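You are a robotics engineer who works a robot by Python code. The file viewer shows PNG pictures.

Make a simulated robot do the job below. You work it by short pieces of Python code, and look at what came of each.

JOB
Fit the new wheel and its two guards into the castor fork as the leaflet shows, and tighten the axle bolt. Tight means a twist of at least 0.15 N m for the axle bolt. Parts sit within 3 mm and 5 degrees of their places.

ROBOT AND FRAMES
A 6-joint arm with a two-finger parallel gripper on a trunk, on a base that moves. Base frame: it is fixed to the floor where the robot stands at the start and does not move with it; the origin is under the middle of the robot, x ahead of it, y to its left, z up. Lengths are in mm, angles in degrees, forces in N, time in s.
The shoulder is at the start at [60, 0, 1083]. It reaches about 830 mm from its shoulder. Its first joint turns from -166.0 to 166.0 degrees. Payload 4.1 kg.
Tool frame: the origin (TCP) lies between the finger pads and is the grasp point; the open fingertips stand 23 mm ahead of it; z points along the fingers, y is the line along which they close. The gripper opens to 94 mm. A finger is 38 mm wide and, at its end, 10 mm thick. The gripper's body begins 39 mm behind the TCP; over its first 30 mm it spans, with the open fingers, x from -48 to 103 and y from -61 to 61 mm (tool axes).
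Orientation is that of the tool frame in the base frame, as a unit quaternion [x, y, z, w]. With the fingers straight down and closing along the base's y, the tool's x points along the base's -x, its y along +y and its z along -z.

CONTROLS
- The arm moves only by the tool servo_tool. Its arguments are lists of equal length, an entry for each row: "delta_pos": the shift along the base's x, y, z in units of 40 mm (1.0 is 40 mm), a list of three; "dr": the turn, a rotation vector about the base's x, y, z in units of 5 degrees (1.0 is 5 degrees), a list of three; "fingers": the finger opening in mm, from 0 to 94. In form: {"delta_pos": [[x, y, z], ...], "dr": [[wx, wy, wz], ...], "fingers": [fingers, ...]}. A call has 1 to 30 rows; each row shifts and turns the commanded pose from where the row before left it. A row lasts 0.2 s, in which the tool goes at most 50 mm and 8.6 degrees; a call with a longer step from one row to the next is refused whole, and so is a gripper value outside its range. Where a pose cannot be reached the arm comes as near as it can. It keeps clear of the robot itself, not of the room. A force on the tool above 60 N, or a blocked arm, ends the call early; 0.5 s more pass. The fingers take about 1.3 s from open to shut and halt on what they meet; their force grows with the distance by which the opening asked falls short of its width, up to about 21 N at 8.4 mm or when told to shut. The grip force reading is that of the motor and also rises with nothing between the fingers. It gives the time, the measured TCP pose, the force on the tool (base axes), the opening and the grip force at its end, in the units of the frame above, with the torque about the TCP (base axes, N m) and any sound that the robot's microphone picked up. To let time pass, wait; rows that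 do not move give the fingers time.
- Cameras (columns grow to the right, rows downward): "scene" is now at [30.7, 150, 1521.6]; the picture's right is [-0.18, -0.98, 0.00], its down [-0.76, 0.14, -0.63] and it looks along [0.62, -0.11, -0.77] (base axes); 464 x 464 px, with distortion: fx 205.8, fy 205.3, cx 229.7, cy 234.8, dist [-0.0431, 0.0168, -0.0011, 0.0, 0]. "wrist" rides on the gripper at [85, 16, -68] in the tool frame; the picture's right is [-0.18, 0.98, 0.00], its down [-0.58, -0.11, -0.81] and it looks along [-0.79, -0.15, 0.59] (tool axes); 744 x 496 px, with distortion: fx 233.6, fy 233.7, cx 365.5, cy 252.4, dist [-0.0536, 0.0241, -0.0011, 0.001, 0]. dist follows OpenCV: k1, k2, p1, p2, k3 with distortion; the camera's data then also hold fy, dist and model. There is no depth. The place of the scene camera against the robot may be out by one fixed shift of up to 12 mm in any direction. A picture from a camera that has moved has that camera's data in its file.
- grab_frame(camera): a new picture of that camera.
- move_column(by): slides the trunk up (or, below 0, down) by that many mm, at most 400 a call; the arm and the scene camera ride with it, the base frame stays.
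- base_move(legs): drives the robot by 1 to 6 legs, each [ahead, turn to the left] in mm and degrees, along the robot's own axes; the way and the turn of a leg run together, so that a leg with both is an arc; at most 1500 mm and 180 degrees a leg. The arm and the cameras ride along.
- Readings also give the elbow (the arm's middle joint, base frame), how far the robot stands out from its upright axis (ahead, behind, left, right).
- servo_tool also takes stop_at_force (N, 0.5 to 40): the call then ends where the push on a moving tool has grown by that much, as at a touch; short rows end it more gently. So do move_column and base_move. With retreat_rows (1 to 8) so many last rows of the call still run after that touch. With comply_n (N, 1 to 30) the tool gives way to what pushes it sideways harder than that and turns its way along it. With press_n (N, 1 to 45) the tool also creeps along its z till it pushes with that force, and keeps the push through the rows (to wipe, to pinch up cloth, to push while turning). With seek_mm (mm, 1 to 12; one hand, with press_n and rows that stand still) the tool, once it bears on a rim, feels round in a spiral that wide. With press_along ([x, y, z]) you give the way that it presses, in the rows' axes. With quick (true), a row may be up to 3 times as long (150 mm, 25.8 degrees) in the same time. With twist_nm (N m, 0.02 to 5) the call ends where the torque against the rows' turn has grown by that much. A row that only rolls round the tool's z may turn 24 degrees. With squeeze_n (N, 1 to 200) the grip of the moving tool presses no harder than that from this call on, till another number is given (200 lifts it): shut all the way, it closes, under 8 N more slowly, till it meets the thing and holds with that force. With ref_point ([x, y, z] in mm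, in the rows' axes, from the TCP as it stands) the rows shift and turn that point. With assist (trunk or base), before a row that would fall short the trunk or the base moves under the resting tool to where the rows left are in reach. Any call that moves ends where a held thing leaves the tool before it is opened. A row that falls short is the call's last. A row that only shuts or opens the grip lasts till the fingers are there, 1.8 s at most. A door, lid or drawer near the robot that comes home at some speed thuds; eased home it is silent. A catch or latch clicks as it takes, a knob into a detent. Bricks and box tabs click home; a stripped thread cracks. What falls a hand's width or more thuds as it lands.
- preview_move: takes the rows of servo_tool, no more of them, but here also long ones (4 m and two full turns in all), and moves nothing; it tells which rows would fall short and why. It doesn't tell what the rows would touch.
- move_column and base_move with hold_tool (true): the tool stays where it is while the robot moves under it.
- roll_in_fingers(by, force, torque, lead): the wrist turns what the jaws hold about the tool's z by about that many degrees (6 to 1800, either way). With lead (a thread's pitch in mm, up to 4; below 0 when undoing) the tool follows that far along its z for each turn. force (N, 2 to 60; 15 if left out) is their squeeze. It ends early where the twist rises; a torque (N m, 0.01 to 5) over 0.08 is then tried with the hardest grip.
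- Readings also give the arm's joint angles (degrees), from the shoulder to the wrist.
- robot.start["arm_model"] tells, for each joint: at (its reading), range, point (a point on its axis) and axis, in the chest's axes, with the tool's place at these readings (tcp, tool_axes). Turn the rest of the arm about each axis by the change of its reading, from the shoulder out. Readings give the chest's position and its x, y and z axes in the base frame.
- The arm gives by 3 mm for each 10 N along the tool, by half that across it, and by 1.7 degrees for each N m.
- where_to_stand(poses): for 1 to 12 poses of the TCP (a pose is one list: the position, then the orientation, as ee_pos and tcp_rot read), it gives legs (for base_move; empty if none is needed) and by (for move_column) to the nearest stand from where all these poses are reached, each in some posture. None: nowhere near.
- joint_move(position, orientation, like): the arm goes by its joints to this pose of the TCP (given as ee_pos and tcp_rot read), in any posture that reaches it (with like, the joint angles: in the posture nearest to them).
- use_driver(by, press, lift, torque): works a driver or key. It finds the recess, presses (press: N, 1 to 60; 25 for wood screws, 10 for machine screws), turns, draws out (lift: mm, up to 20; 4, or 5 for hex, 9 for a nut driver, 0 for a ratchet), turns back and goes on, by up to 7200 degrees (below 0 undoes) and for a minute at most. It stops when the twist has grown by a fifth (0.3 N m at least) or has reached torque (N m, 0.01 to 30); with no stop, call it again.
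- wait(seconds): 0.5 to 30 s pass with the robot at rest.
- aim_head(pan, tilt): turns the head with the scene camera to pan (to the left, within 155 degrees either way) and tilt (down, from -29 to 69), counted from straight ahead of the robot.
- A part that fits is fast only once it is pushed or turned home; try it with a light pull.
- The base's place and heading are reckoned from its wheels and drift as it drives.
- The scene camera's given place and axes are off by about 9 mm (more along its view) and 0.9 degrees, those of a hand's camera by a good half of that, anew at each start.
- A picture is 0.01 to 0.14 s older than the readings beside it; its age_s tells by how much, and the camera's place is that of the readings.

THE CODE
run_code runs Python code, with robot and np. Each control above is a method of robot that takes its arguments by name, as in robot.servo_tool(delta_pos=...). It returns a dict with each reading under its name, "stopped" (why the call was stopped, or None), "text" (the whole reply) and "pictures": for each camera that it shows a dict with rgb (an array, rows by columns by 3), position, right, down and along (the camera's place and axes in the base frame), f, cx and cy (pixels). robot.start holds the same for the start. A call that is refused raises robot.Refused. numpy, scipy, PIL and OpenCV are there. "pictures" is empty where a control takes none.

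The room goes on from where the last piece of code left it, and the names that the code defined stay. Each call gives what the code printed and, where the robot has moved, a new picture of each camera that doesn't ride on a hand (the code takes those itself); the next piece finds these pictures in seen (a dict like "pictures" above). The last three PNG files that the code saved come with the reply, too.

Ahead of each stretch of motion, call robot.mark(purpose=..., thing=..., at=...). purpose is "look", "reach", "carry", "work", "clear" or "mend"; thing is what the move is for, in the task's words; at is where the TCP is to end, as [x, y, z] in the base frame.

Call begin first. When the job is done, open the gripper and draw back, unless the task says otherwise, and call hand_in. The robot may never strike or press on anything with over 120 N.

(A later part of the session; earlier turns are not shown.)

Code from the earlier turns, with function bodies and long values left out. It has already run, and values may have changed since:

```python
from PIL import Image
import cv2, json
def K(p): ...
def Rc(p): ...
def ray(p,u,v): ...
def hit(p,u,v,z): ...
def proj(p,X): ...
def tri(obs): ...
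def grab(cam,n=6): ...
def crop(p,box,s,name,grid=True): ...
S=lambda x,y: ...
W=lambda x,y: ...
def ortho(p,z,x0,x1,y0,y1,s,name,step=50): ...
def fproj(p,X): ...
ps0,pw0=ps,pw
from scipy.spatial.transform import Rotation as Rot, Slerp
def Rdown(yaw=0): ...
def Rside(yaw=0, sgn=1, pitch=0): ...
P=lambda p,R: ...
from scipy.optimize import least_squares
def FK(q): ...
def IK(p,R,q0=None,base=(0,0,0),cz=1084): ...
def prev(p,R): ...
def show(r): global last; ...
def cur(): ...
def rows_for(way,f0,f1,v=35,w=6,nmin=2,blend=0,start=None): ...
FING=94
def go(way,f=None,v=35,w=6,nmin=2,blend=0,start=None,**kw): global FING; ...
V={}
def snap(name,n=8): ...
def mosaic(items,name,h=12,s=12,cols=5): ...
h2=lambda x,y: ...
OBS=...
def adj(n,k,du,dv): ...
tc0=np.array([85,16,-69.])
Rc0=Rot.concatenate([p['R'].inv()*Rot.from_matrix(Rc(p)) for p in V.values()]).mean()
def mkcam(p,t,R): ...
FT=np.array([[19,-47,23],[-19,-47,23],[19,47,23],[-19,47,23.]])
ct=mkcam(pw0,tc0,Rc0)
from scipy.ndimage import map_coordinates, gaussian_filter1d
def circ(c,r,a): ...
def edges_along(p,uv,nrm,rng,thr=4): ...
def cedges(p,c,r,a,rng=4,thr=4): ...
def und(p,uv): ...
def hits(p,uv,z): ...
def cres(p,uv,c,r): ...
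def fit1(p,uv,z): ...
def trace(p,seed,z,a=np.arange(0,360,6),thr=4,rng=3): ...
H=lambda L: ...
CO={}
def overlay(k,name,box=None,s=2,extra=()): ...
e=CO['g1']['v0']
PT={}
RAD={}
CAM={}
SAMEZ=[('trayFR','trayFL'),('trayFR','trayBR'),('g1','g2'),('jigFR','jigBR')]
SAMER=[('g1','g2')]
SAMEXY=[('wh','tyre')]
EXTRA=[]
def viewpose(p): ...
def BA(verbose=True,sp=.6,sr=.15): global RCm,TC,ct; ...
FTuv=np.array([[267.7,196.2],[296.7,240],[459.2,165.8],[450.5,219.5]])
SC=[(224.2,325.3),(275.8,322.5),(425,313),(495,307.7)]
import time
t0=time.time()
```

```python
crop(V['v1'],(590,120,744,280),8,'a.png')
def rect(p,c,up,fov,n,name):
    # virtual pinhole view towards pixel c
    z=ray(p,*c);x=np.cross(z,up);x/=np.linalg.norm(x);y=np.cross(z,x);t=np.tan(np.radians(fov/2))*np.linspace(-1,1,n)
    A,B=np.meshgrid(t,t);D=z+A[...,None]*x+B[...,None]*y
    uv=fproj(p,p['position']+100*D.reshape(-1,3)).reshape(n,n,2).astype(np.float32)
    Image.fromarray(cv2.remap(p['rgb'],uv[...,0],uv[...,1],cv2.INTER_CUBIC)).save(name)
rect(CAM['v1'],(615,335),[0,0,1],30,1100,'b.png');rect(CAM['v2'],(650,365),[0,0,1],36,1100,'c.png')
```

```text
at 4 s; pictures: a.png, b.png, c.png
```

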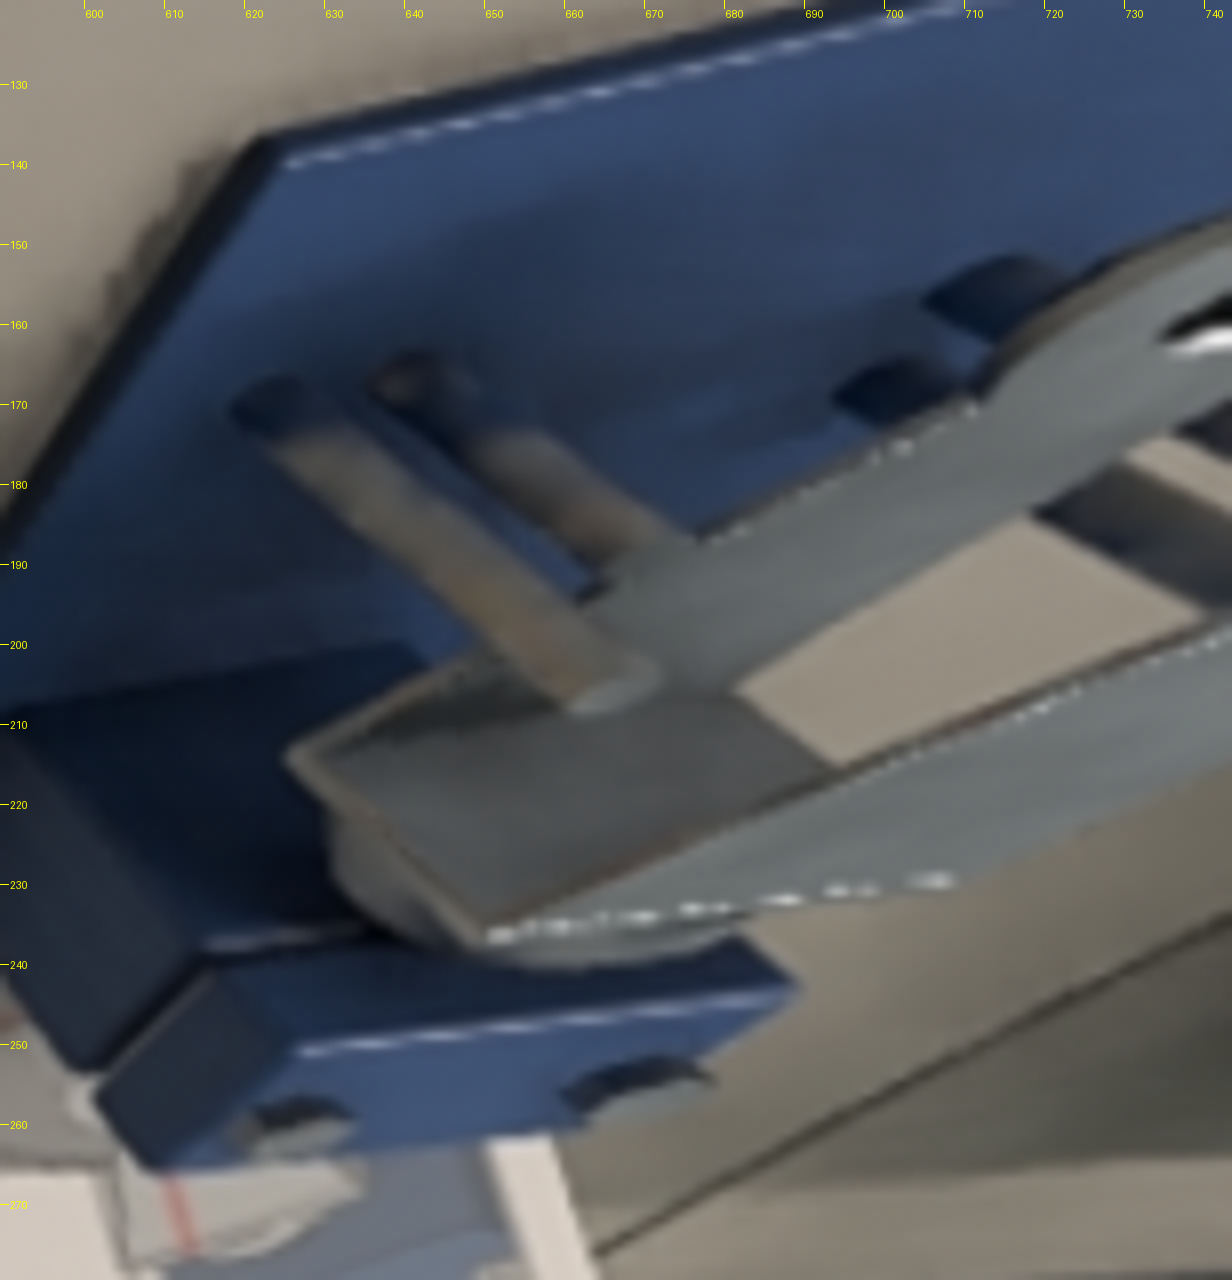

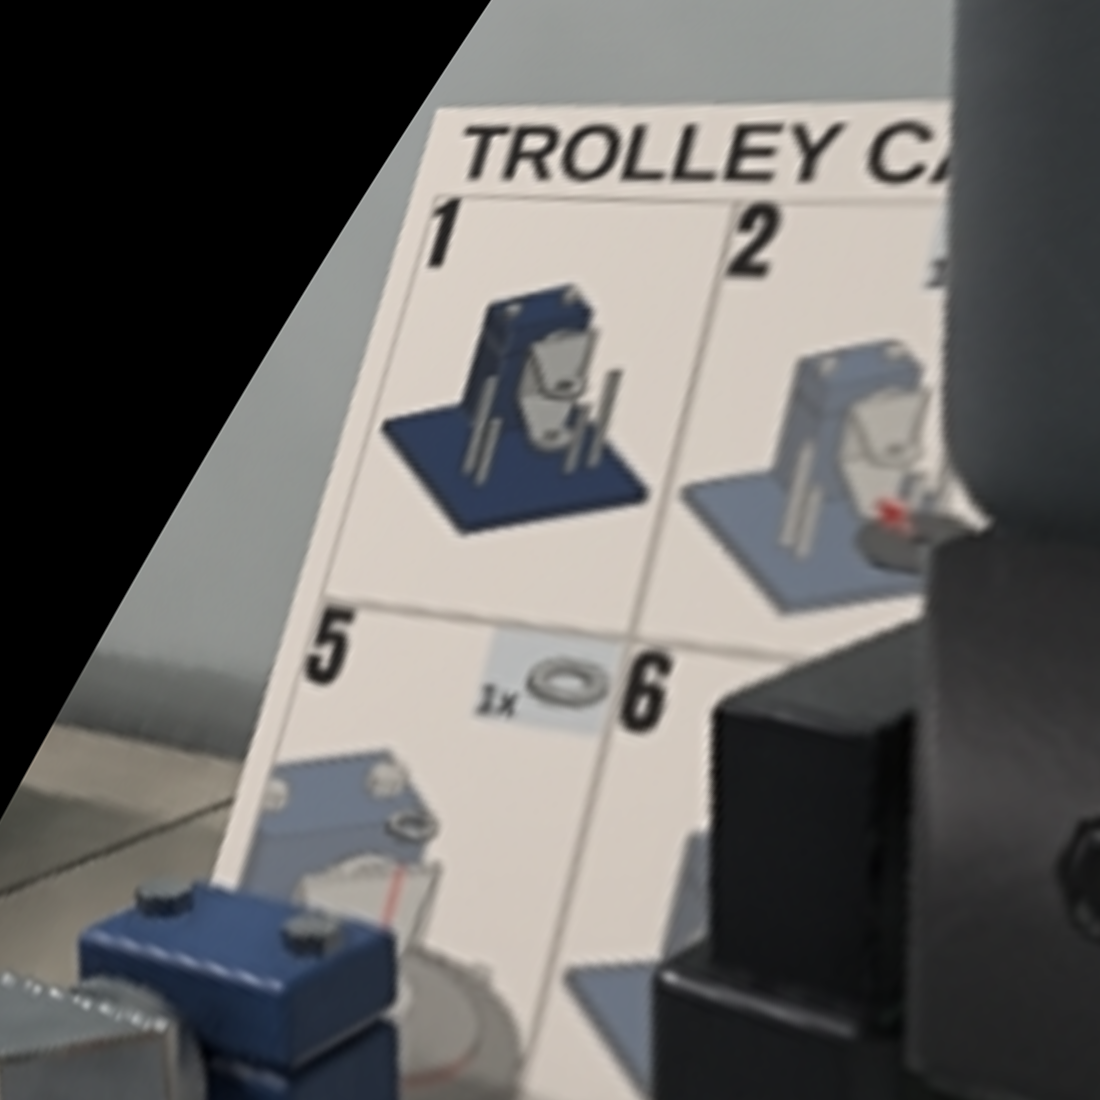

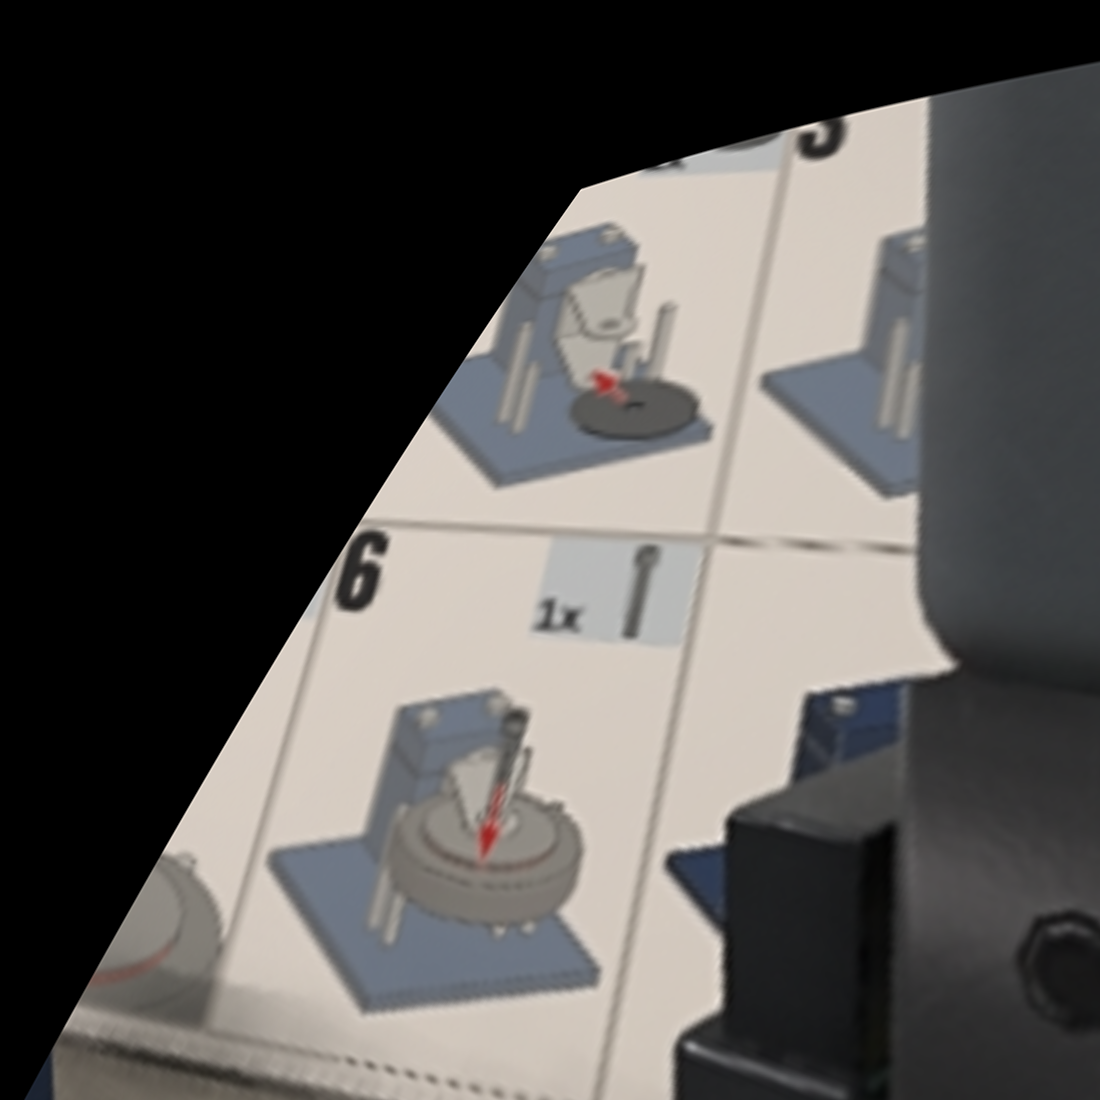

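```python
c0,c1=CAM['v0'],CAM['v1']
for n,uv in dict(tallR=(624.5,170.3),shortR=(641.5,167),tallL=(702,168.5),shortL=(714,156)).items(): print(n,hit(c1,*uv,823))
print('tallR top',tri([(c0,718,139.5),(c1,666.3,205.3)]))
print('low corner',tri([(c0,685.5,153.3),(c1,625,214)]))
print('up corner',tri([(c0,709,166.5),(c1,649.5,237.5)]))
print('cap corner',tri([(c0,691,181.5),(c1,626,251)]))
print('low hole',tri([(ps0,167,249),(c1,744,159.5)]))
print(hit(c1,744,159.5,870),hit(c1,744,159.5,875),hit(c1,744,159.5,880))
```

```text
tallR [557.96 267.19 823.  ]
shortR [552.71 282.56 823.  ]
tallL [552.57 352.46 823.  ]
shortL [537.79 343.93 823.  ]
tallR top (array([553.42, 257.49, 891.73]), [array([-0. ,  0.1]), array([ 0.1, -0.2])])
low corner (array([592.04, 275.85, 863.46]), [array([-0. ,  0.1]), array([ 0. , -0.1])])
up corner (array([586.36, 266.95, 907.03]), [array([-0. ,  0.1]), array([ 0. , -0.1])])
cap corner (array([617.14, 276.27, 902.62]), [array([-0.1,  0.1]), array([ 0.1, -0.1])])
low hole (array([525.02, 306.9 , 867.35]), [array([0.4, 1.4]), array([-3.4,  6.7])])
[517.26 295.01 870.  ] [514.63 286.06 875.  ] [512.01 277.11 880.  ]
at 4 s; pictures: none, as the robot has not moved
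```

```python
YAW=13.7;U=np.array([np.cos(np.radians(YAW)),np.sin(np.radians(YAW)),0])
tg=np.r_[PT['g1'][:2],865.5]-5*U
robot.mark(purpose='reach',thing='first guard',at=tg.tolist())
go([(tg,Rdown(YAW))],f=86,v=20);snap('v3')
def calcam(p):
    tt,Rt=viewpose(p);c=mkcam(p,tt+Rt.apply(TC),Rt*RCm);c['tt'],c['Rt']=tt,Rt;return c
def addcirc(k,n,a=np.arange(0,360,5),thr=3,rng=4):
    c=calcam(V[k]);CO.setdefault(n,{})[k]=trace(c,fproj(c,circ(PT[n],RAD[n],np.array(a,float))),PT[n][2],a=a,thr=thr,rng=rng)
addcirc('v3','g1');addcirc('v3','g2');overlay('v3','a.png',(200,80,560,330),4)
```

```text
t 5.3 stop: None pos [568.9, -31.0, 865.6] rot [-0.116, 0.993, -0.002, 0.006] F [0.3, -0.5, -0.1] M [0.04, 0.02, -0.03] w 86.2 gf 0.1 q [3.4, 47.5, 0.0, 90.3, -0.3, 41.7, -16.5] chest [-0.6, -0.3, 1084.5]
   > joints allow a turn about the tool's z of: [190.0, -150.0]
  circle [572.63 -29.83 849.2 ] 36.24 68 0.22
  circle [666.39  -1.16 849.22] 35.2 21 0.24
at 5 s; pictures: scene, v3.png, a.png
```

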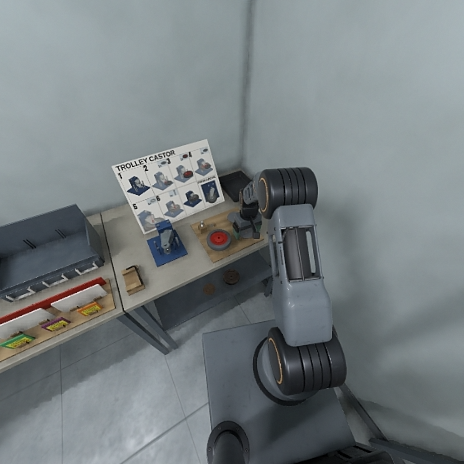

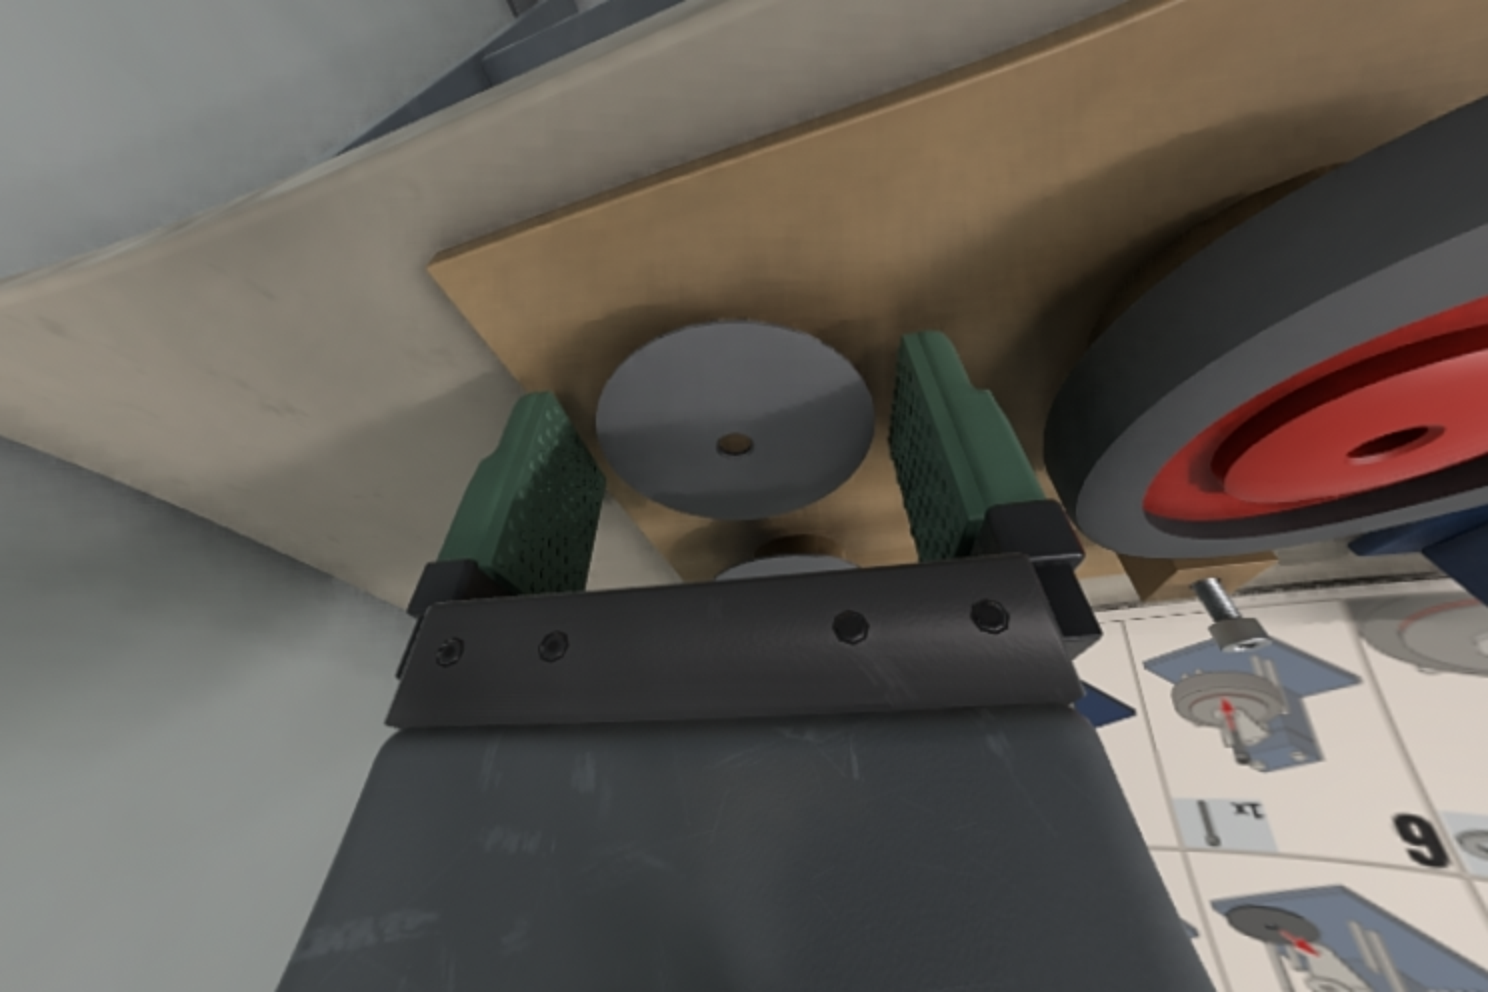

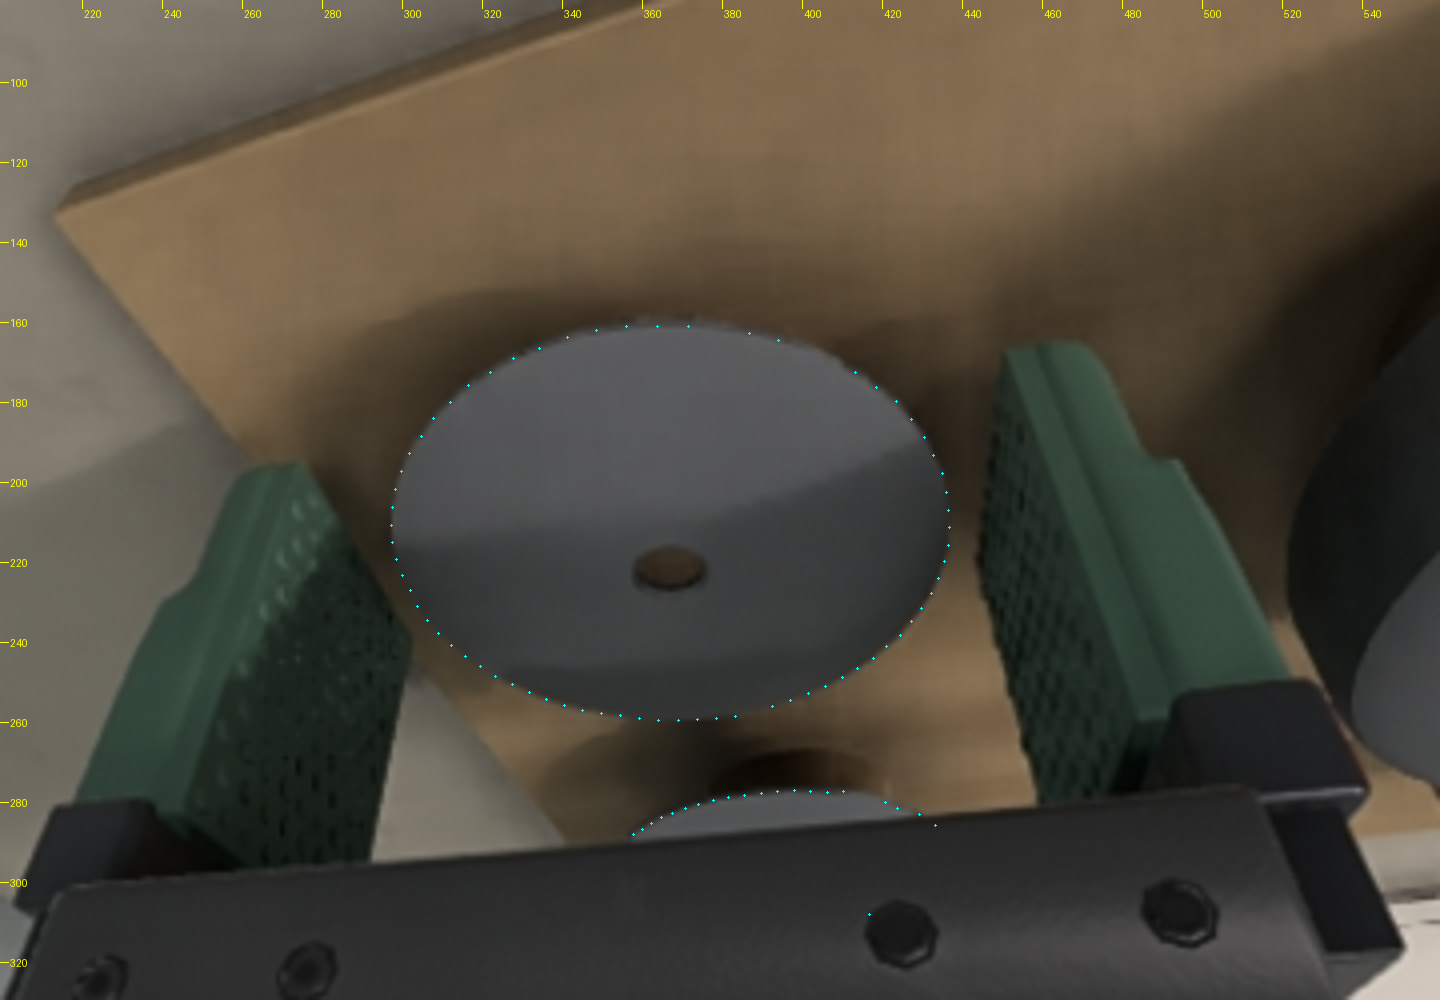

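```python
del CO['g2']['v3'];OBS['trayFR']['v3']=(213,133.2)
addcirc('v3','wh',thr=1.5);addcirc('v3','tyre',a=np.arange(0,360,3),thr=2)
del OBS['wh']
BA()
c=CAM['v3'];print('guard in tool',c['Rt'].inv().apply(PT['g1']-c['tt']))
def grip(f,n=1,**kw):
    global FING;FING=f
    return show(robot.servo_tool(delta_pos=[[0,0,0]]*n,dr=[[0,0,0]]*n,fingers=[f]*n,**kw))
grip(0,squeeze_n=12);snap('v4');print(calcam(V['v4'])['tt'],CAM['v3']['tt'])
```

```text
circle [540.64  93.62 871.54] 21.63 40 0.34
  circle [775.57 351.61 871.03] 368.33 13 0.33
cost 9413.5 mount [ 1.76  1.06  1.85 -0.05 -1.05  0.07 18.28] +- [0.5  0.33 0.58 0.1  0.15 0.18 0.4 ]
v0 [-0.36 -0.25 -0.37  0.03  0.4   0.1 ] vs reading [-1.05  0.85  0.42] [0.09 0.46 0.04]
v1 [-0.88 -0.48 -0.04 -0.11  0.14 -0.16] vs reading [-0.83 -0.97  0.23] [-0.05  0.24 -0.09]
v2 [-0.36 -0.6  -0.37  0.34 -0.07 -0.13] vs reading [ 0.88 -0.8   0.22] [ 0.23 -0.24 -0.15]
v3 [ 0.16  1.1  -2.17  0.3  -4.98  0.17] vs reading [ 0.67  0.54 -2.1 ] [ 0.25 -4.79  0.21]
blk1 [620.81 131.92 859.37] +- [2.68 3.28 2.78]  [0.7, 0.4]
blk2 [612.26 160.67 858.65] +- [1.93 2.64 2.05]  [0.9, 0.5]
bolt [631.44 153.42 881.55] +- [2.24 2.72 1.85]  [0.4, 0.3]
g1 [572.22 -28.88 848.6 ] +- [0.78 0.52 0.98] 36.07 [0.4, 0.2]
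g2 [667.91  -0.69 848.79] +- [1.13 0.73 0.99] 36.24 [0.6, 1.0]
jigBR [664.14 279.1  823.99] +- [2.46 3.08 2.12]  [0.6, 0.7, 2.3]
jigFR [522.88 228.94 823.98] +- [1.61 2.48 2.12]  [0.5, 0.4]
tab [ 588.81 -303.14  813.86] +- [1.97 1.74 2.37]  [0.2, 0.4]
trayBR [758.09 -30.67 825.14] +- [2.26 1.08 1.28]  [0.3, 0.5]
trayFL [459.31 129.86 825.13] +- [0.92 1.21 1.27]  [0.6, 0.2]
trayFR [ 540.48 -103.2   825.12] +- [0.81 0.7  1.27]  [0.7, 1.6, 0.6, 9.0]
tyre [535.95  85.91 879.34] +- [0.92 0.96 1.21] 47.75 []
wh [542.17  97.03 866.91] +- [0.87 0.82 0.98] 21.67 []
guard in tool [-1.54  1.23 15.09]
t 6.8 stop: None pos [569.0, -30.8, 865.5] rot [-0.116, 0.993, -0.002, 0.003] F [-0.3, 0.0, 0.1] M [0.04, -0.01, 0.03] w 71.2 gf 12.0 q [3.4, 47.6, 0.0, 90.0, -0.3, 42.0, -16.5] chest [-0.6, -0.3, 1084.5]
   > mean force: [0.07, 0.02, 0.11]
   > joints allow a turn about the tool's z of: [190.0, -150.0]
[568.25 -29.89 864.42] [569.57 -30.46 863.5 ]
at 7 s; pictures: scene, v4.png
```

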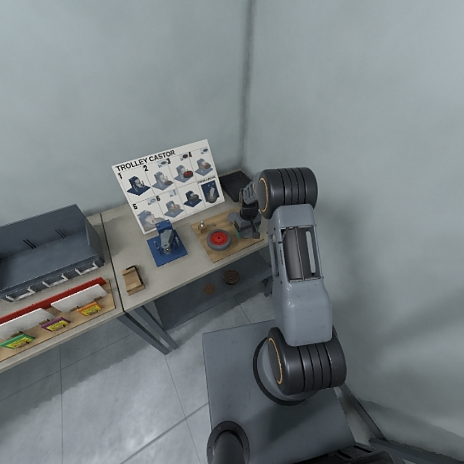

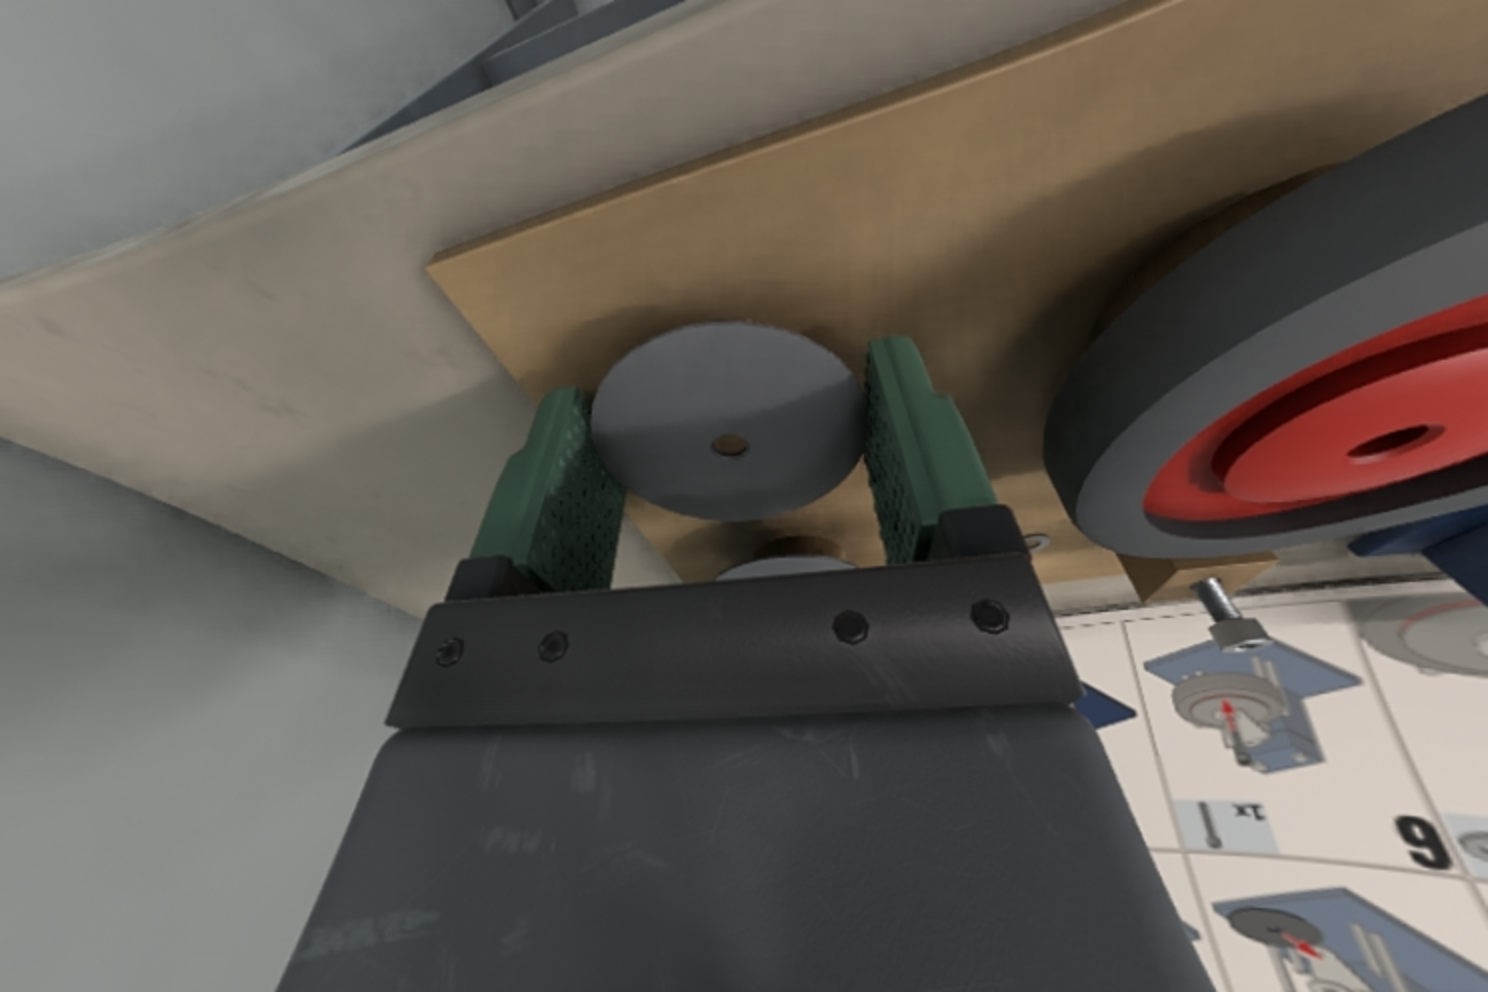

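```python
del CO['tyre']['v3'],CO['wh']['v3'];PT['tyre']=np.array([540.2,93.1,871]);PT['wh']=np.array([540.2,93.1,871.5]);RAD.update(tyre=48.7,wh=21)
EXTRA.append(lambda P,R:(R['g1']-36)/.15)
BA()
robot.mark(purpose='carry',thing='first guard',at=[517,306,882])
go([([568,-28,915],Rdown(YAW)),([540,60,950],None),([490,200,955],None)],blend=1);snap('v5')
go([([455,291,935],Rdown(YAW))],v=30);snap('v6')
```

```text
cost 42.9 mount [ 1.03  1.28 -0.36  0.13 -0.33  0.16 17.94] +- [0.44 0.31 0.46 0.08 0.11 0.16 0.34]
v0 [ 0.18  0.17  0.24  0.06 -0.11  0.15] vs reading [-0.51  1.26  1.03] [ 0.12 -0.05  0.09]
v1 [ 0.24 -0.18  0.02 -0.   -0.07 -0.18] vs reading [ 0.28 -0.67  0.29] [ 0.06  0.03 -0.11]
v2 [-0.07 -0.21 -0.09 -0.01  0.03  0.  ] vs reading [ 1.17 -0.41  0.49] [-0.13 -0.13 -0.02]
v3 [-0.35  0.23 -0.17  0.02  0.1   0.01] vs reading [ 0.16 -0.33 -0.1 ] [-0.03  0.3   0.05]
blk1 [620.43 131.81 858.47] +- [2.68 3.3  2.84]  [0.4, 0.1]
blk2 [611.77 160.46 857.64] +- [1.89 2.6  2.  ]  [0.5, 0.2]
bolt [631.17 153.29 880.47] +- [2.23 2.71 1.84]  [0.1, 0.0]
g1 [571.81 -29.63 849.43] +- [0.63 0.41 0.69] 36.02 [0.5, 0.5]
g2 [666.63  -1.43 849.45] +- [0.84 0.57 0.7 ] 36.03 [0.4, 1.0]
jigBR [663.95 278.19 822.71] +- [2.27 2.76 1.9 ]  [0.2, 0.4, 0.1]
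jigFR [523.35 229.55 822.71] +- [1.49 2.22 1.9 ]  [0.2, 0.2]
tab [ 588.14 -304.03  814.7 ] +- [1.8  1.7  2.23]  [0.1, 0.1]
trayBR [757.39 -31.38 825.01] +- [1.78 0.95 1.  ]  [0.2, 0.1]
trayFL [459.44 130.06 825.01] +- [0.85 0.99 1.  ]  [0.3, 0.2]
trayFR [ 539.87 -105.37  825.01] +- [0.67 0.57 1.  ]  [0.4, 0.2, 0.5, 0.3]
tyre [540.47  93.05 870.82] +- [0.79 0.63 0.82] 48.73 []
wh [540.46  93.05 871.32] +- [0.79 0.63 0.81] 20.98 []
t 9.5 stop: None pos [490.0, 199.7, 955.8] rot [-0.12, 0.993, -0.001, 0.0] F [0.2, -0.5, 0.5] M [0.0, -0.01, -0.01] w 71.2 gf 11.8 q [-25.0, 32.3, 0.0, 99.1, -0.2, 48.6, 11.3] chest [-0.6, -0.3, 1084.5]
   > joints allow a turn about the tool's z of: [160.0, -180.0]
t 11.2 stop: None pos [453.8, 291.3, 932.1] rot [-0.12, 0.993, 0.002, 0.0] F [-0.4, 0.4, 0.8] M [-0.01, 0.03, 0.03] w 71.2 gf 12.2 q [-36.4, 36.9, 0.0, 95.4, 0.2, 47.5, 22.5] chest [-0.6, -0.2, 1084.5]
   > joints allow a turn about the tool's z of: [150.0, -190.0]
at 11 s; pictures: scene, v5.png, v6.png
```

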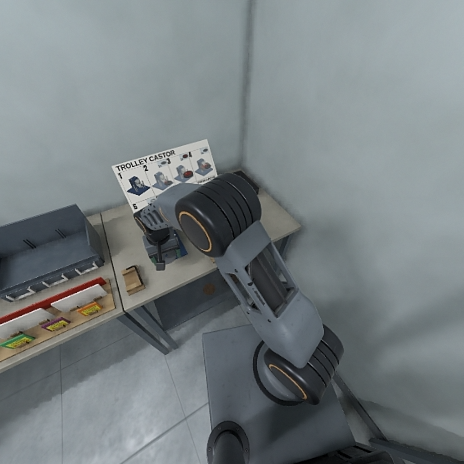

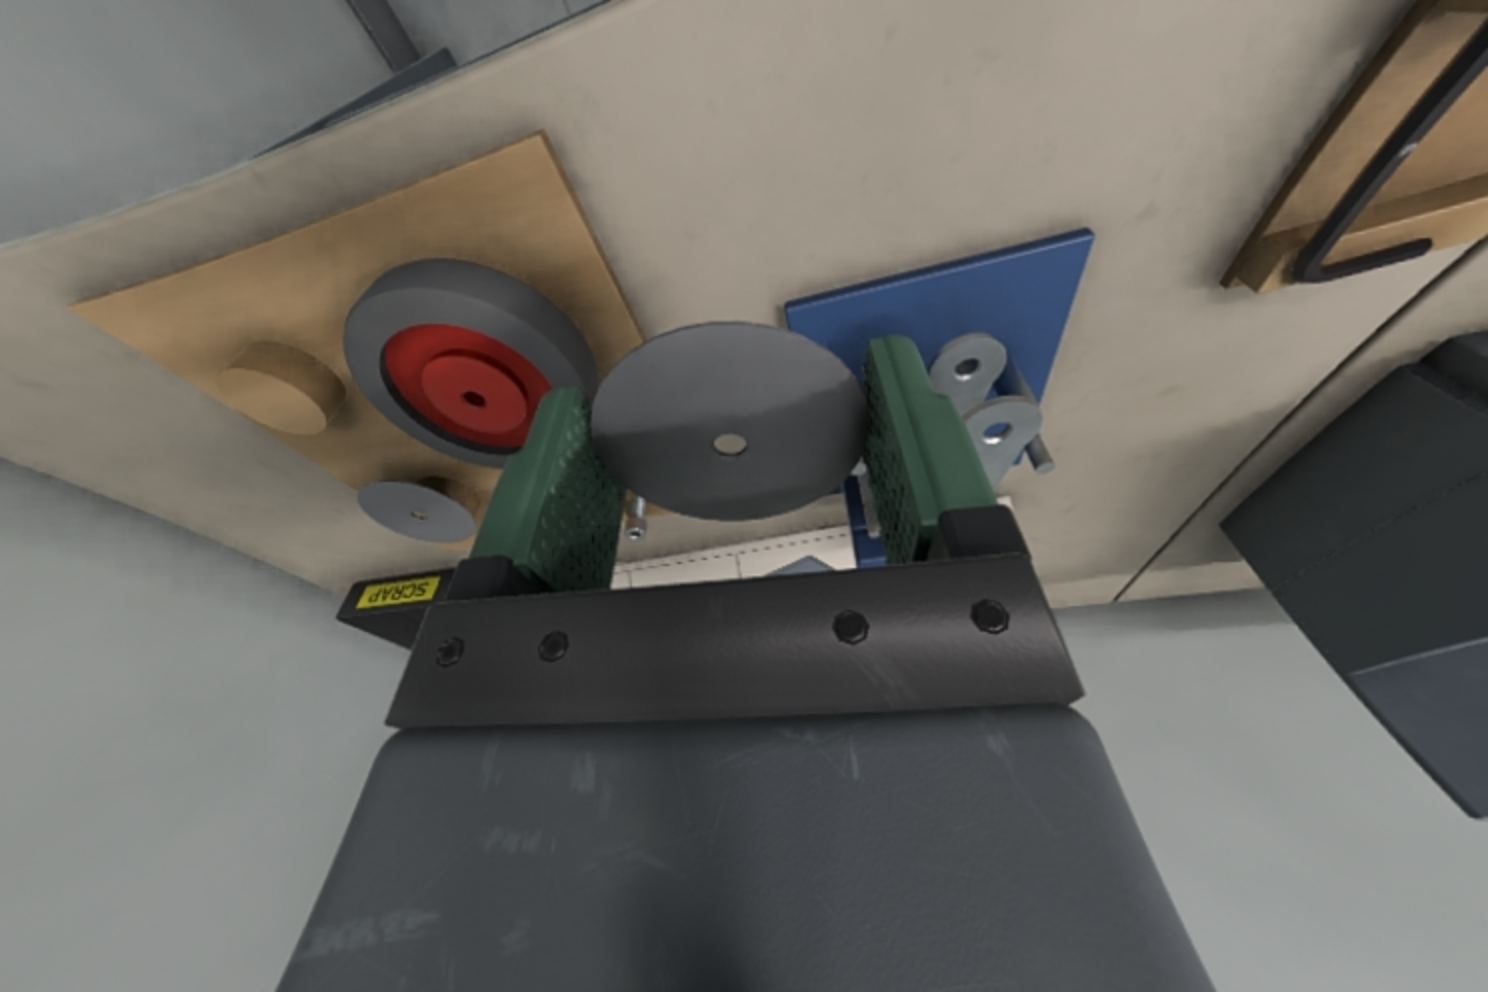

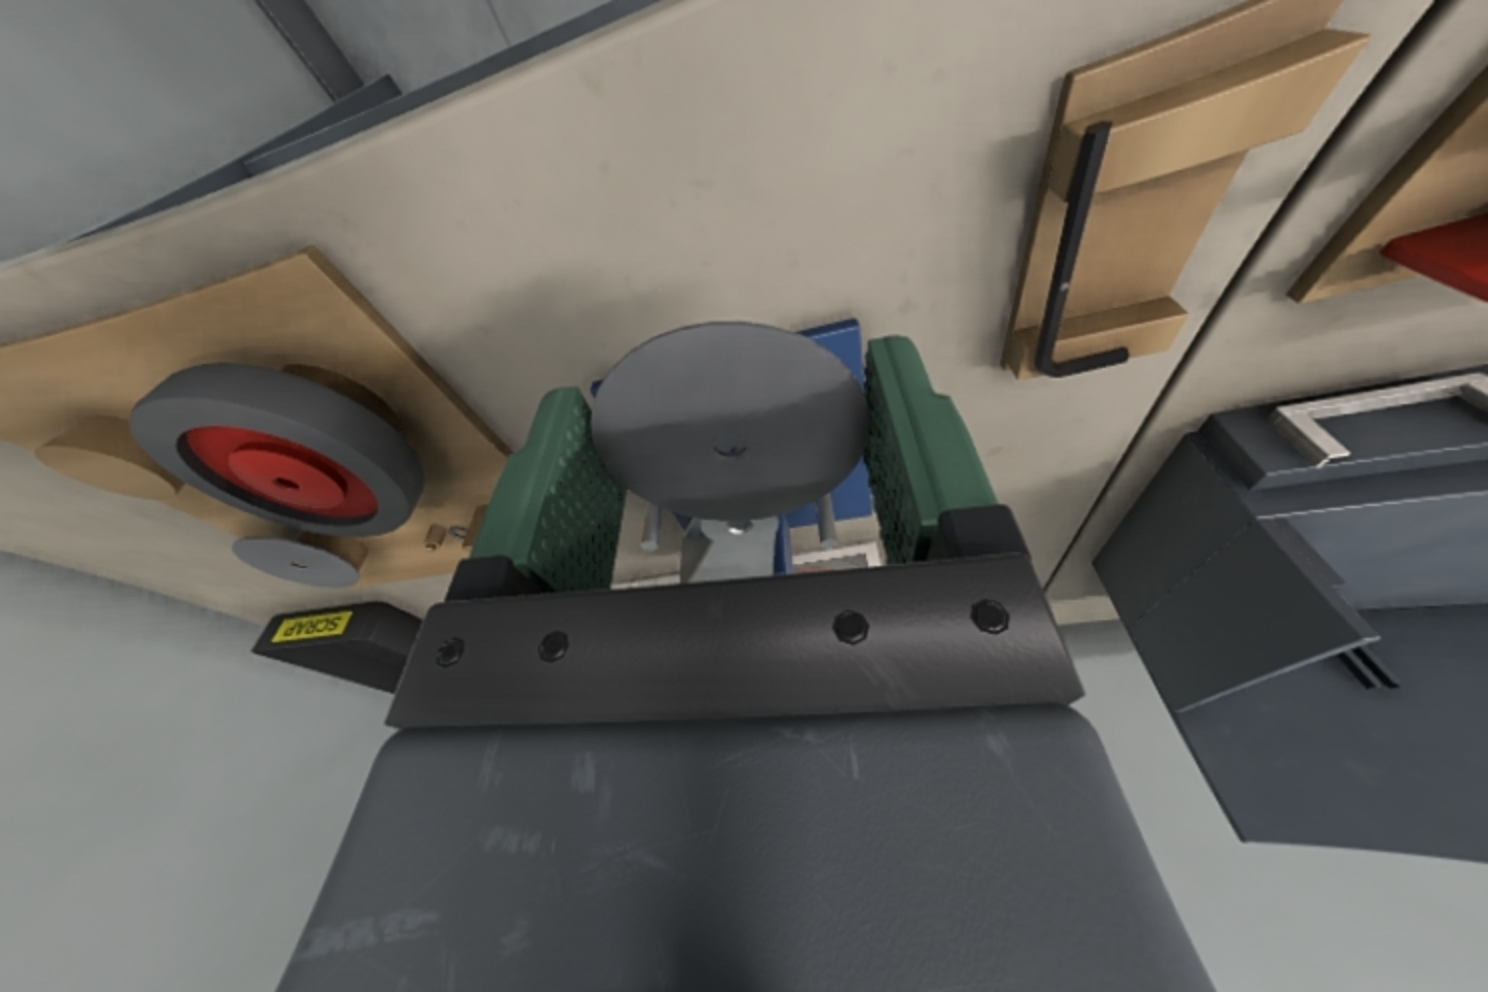

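```python
crop(V['v5'],(440,150,550,260),11,'a.png');crop(V['v6'],(300,205,440,300),10,'b.png')
c5,c6=calcam(V['v5']),calcam(V['v6'])
L=[('trayFL','v5'),('trayFL','v6'),('trayFR','v5'),('jigFR','v5'),('bolt','v5'),('g2','v5'),('g2','v6'),('trayBR','v6')]
mosaic([(V[k],*fproj(calcam(V[k]),PT[n])[0]) for n,k in L]+[(c5,547,118),(c6,429,162)],'c.png')
```

```text
at 11 s; pictures: a.png, b.png, c.png
```

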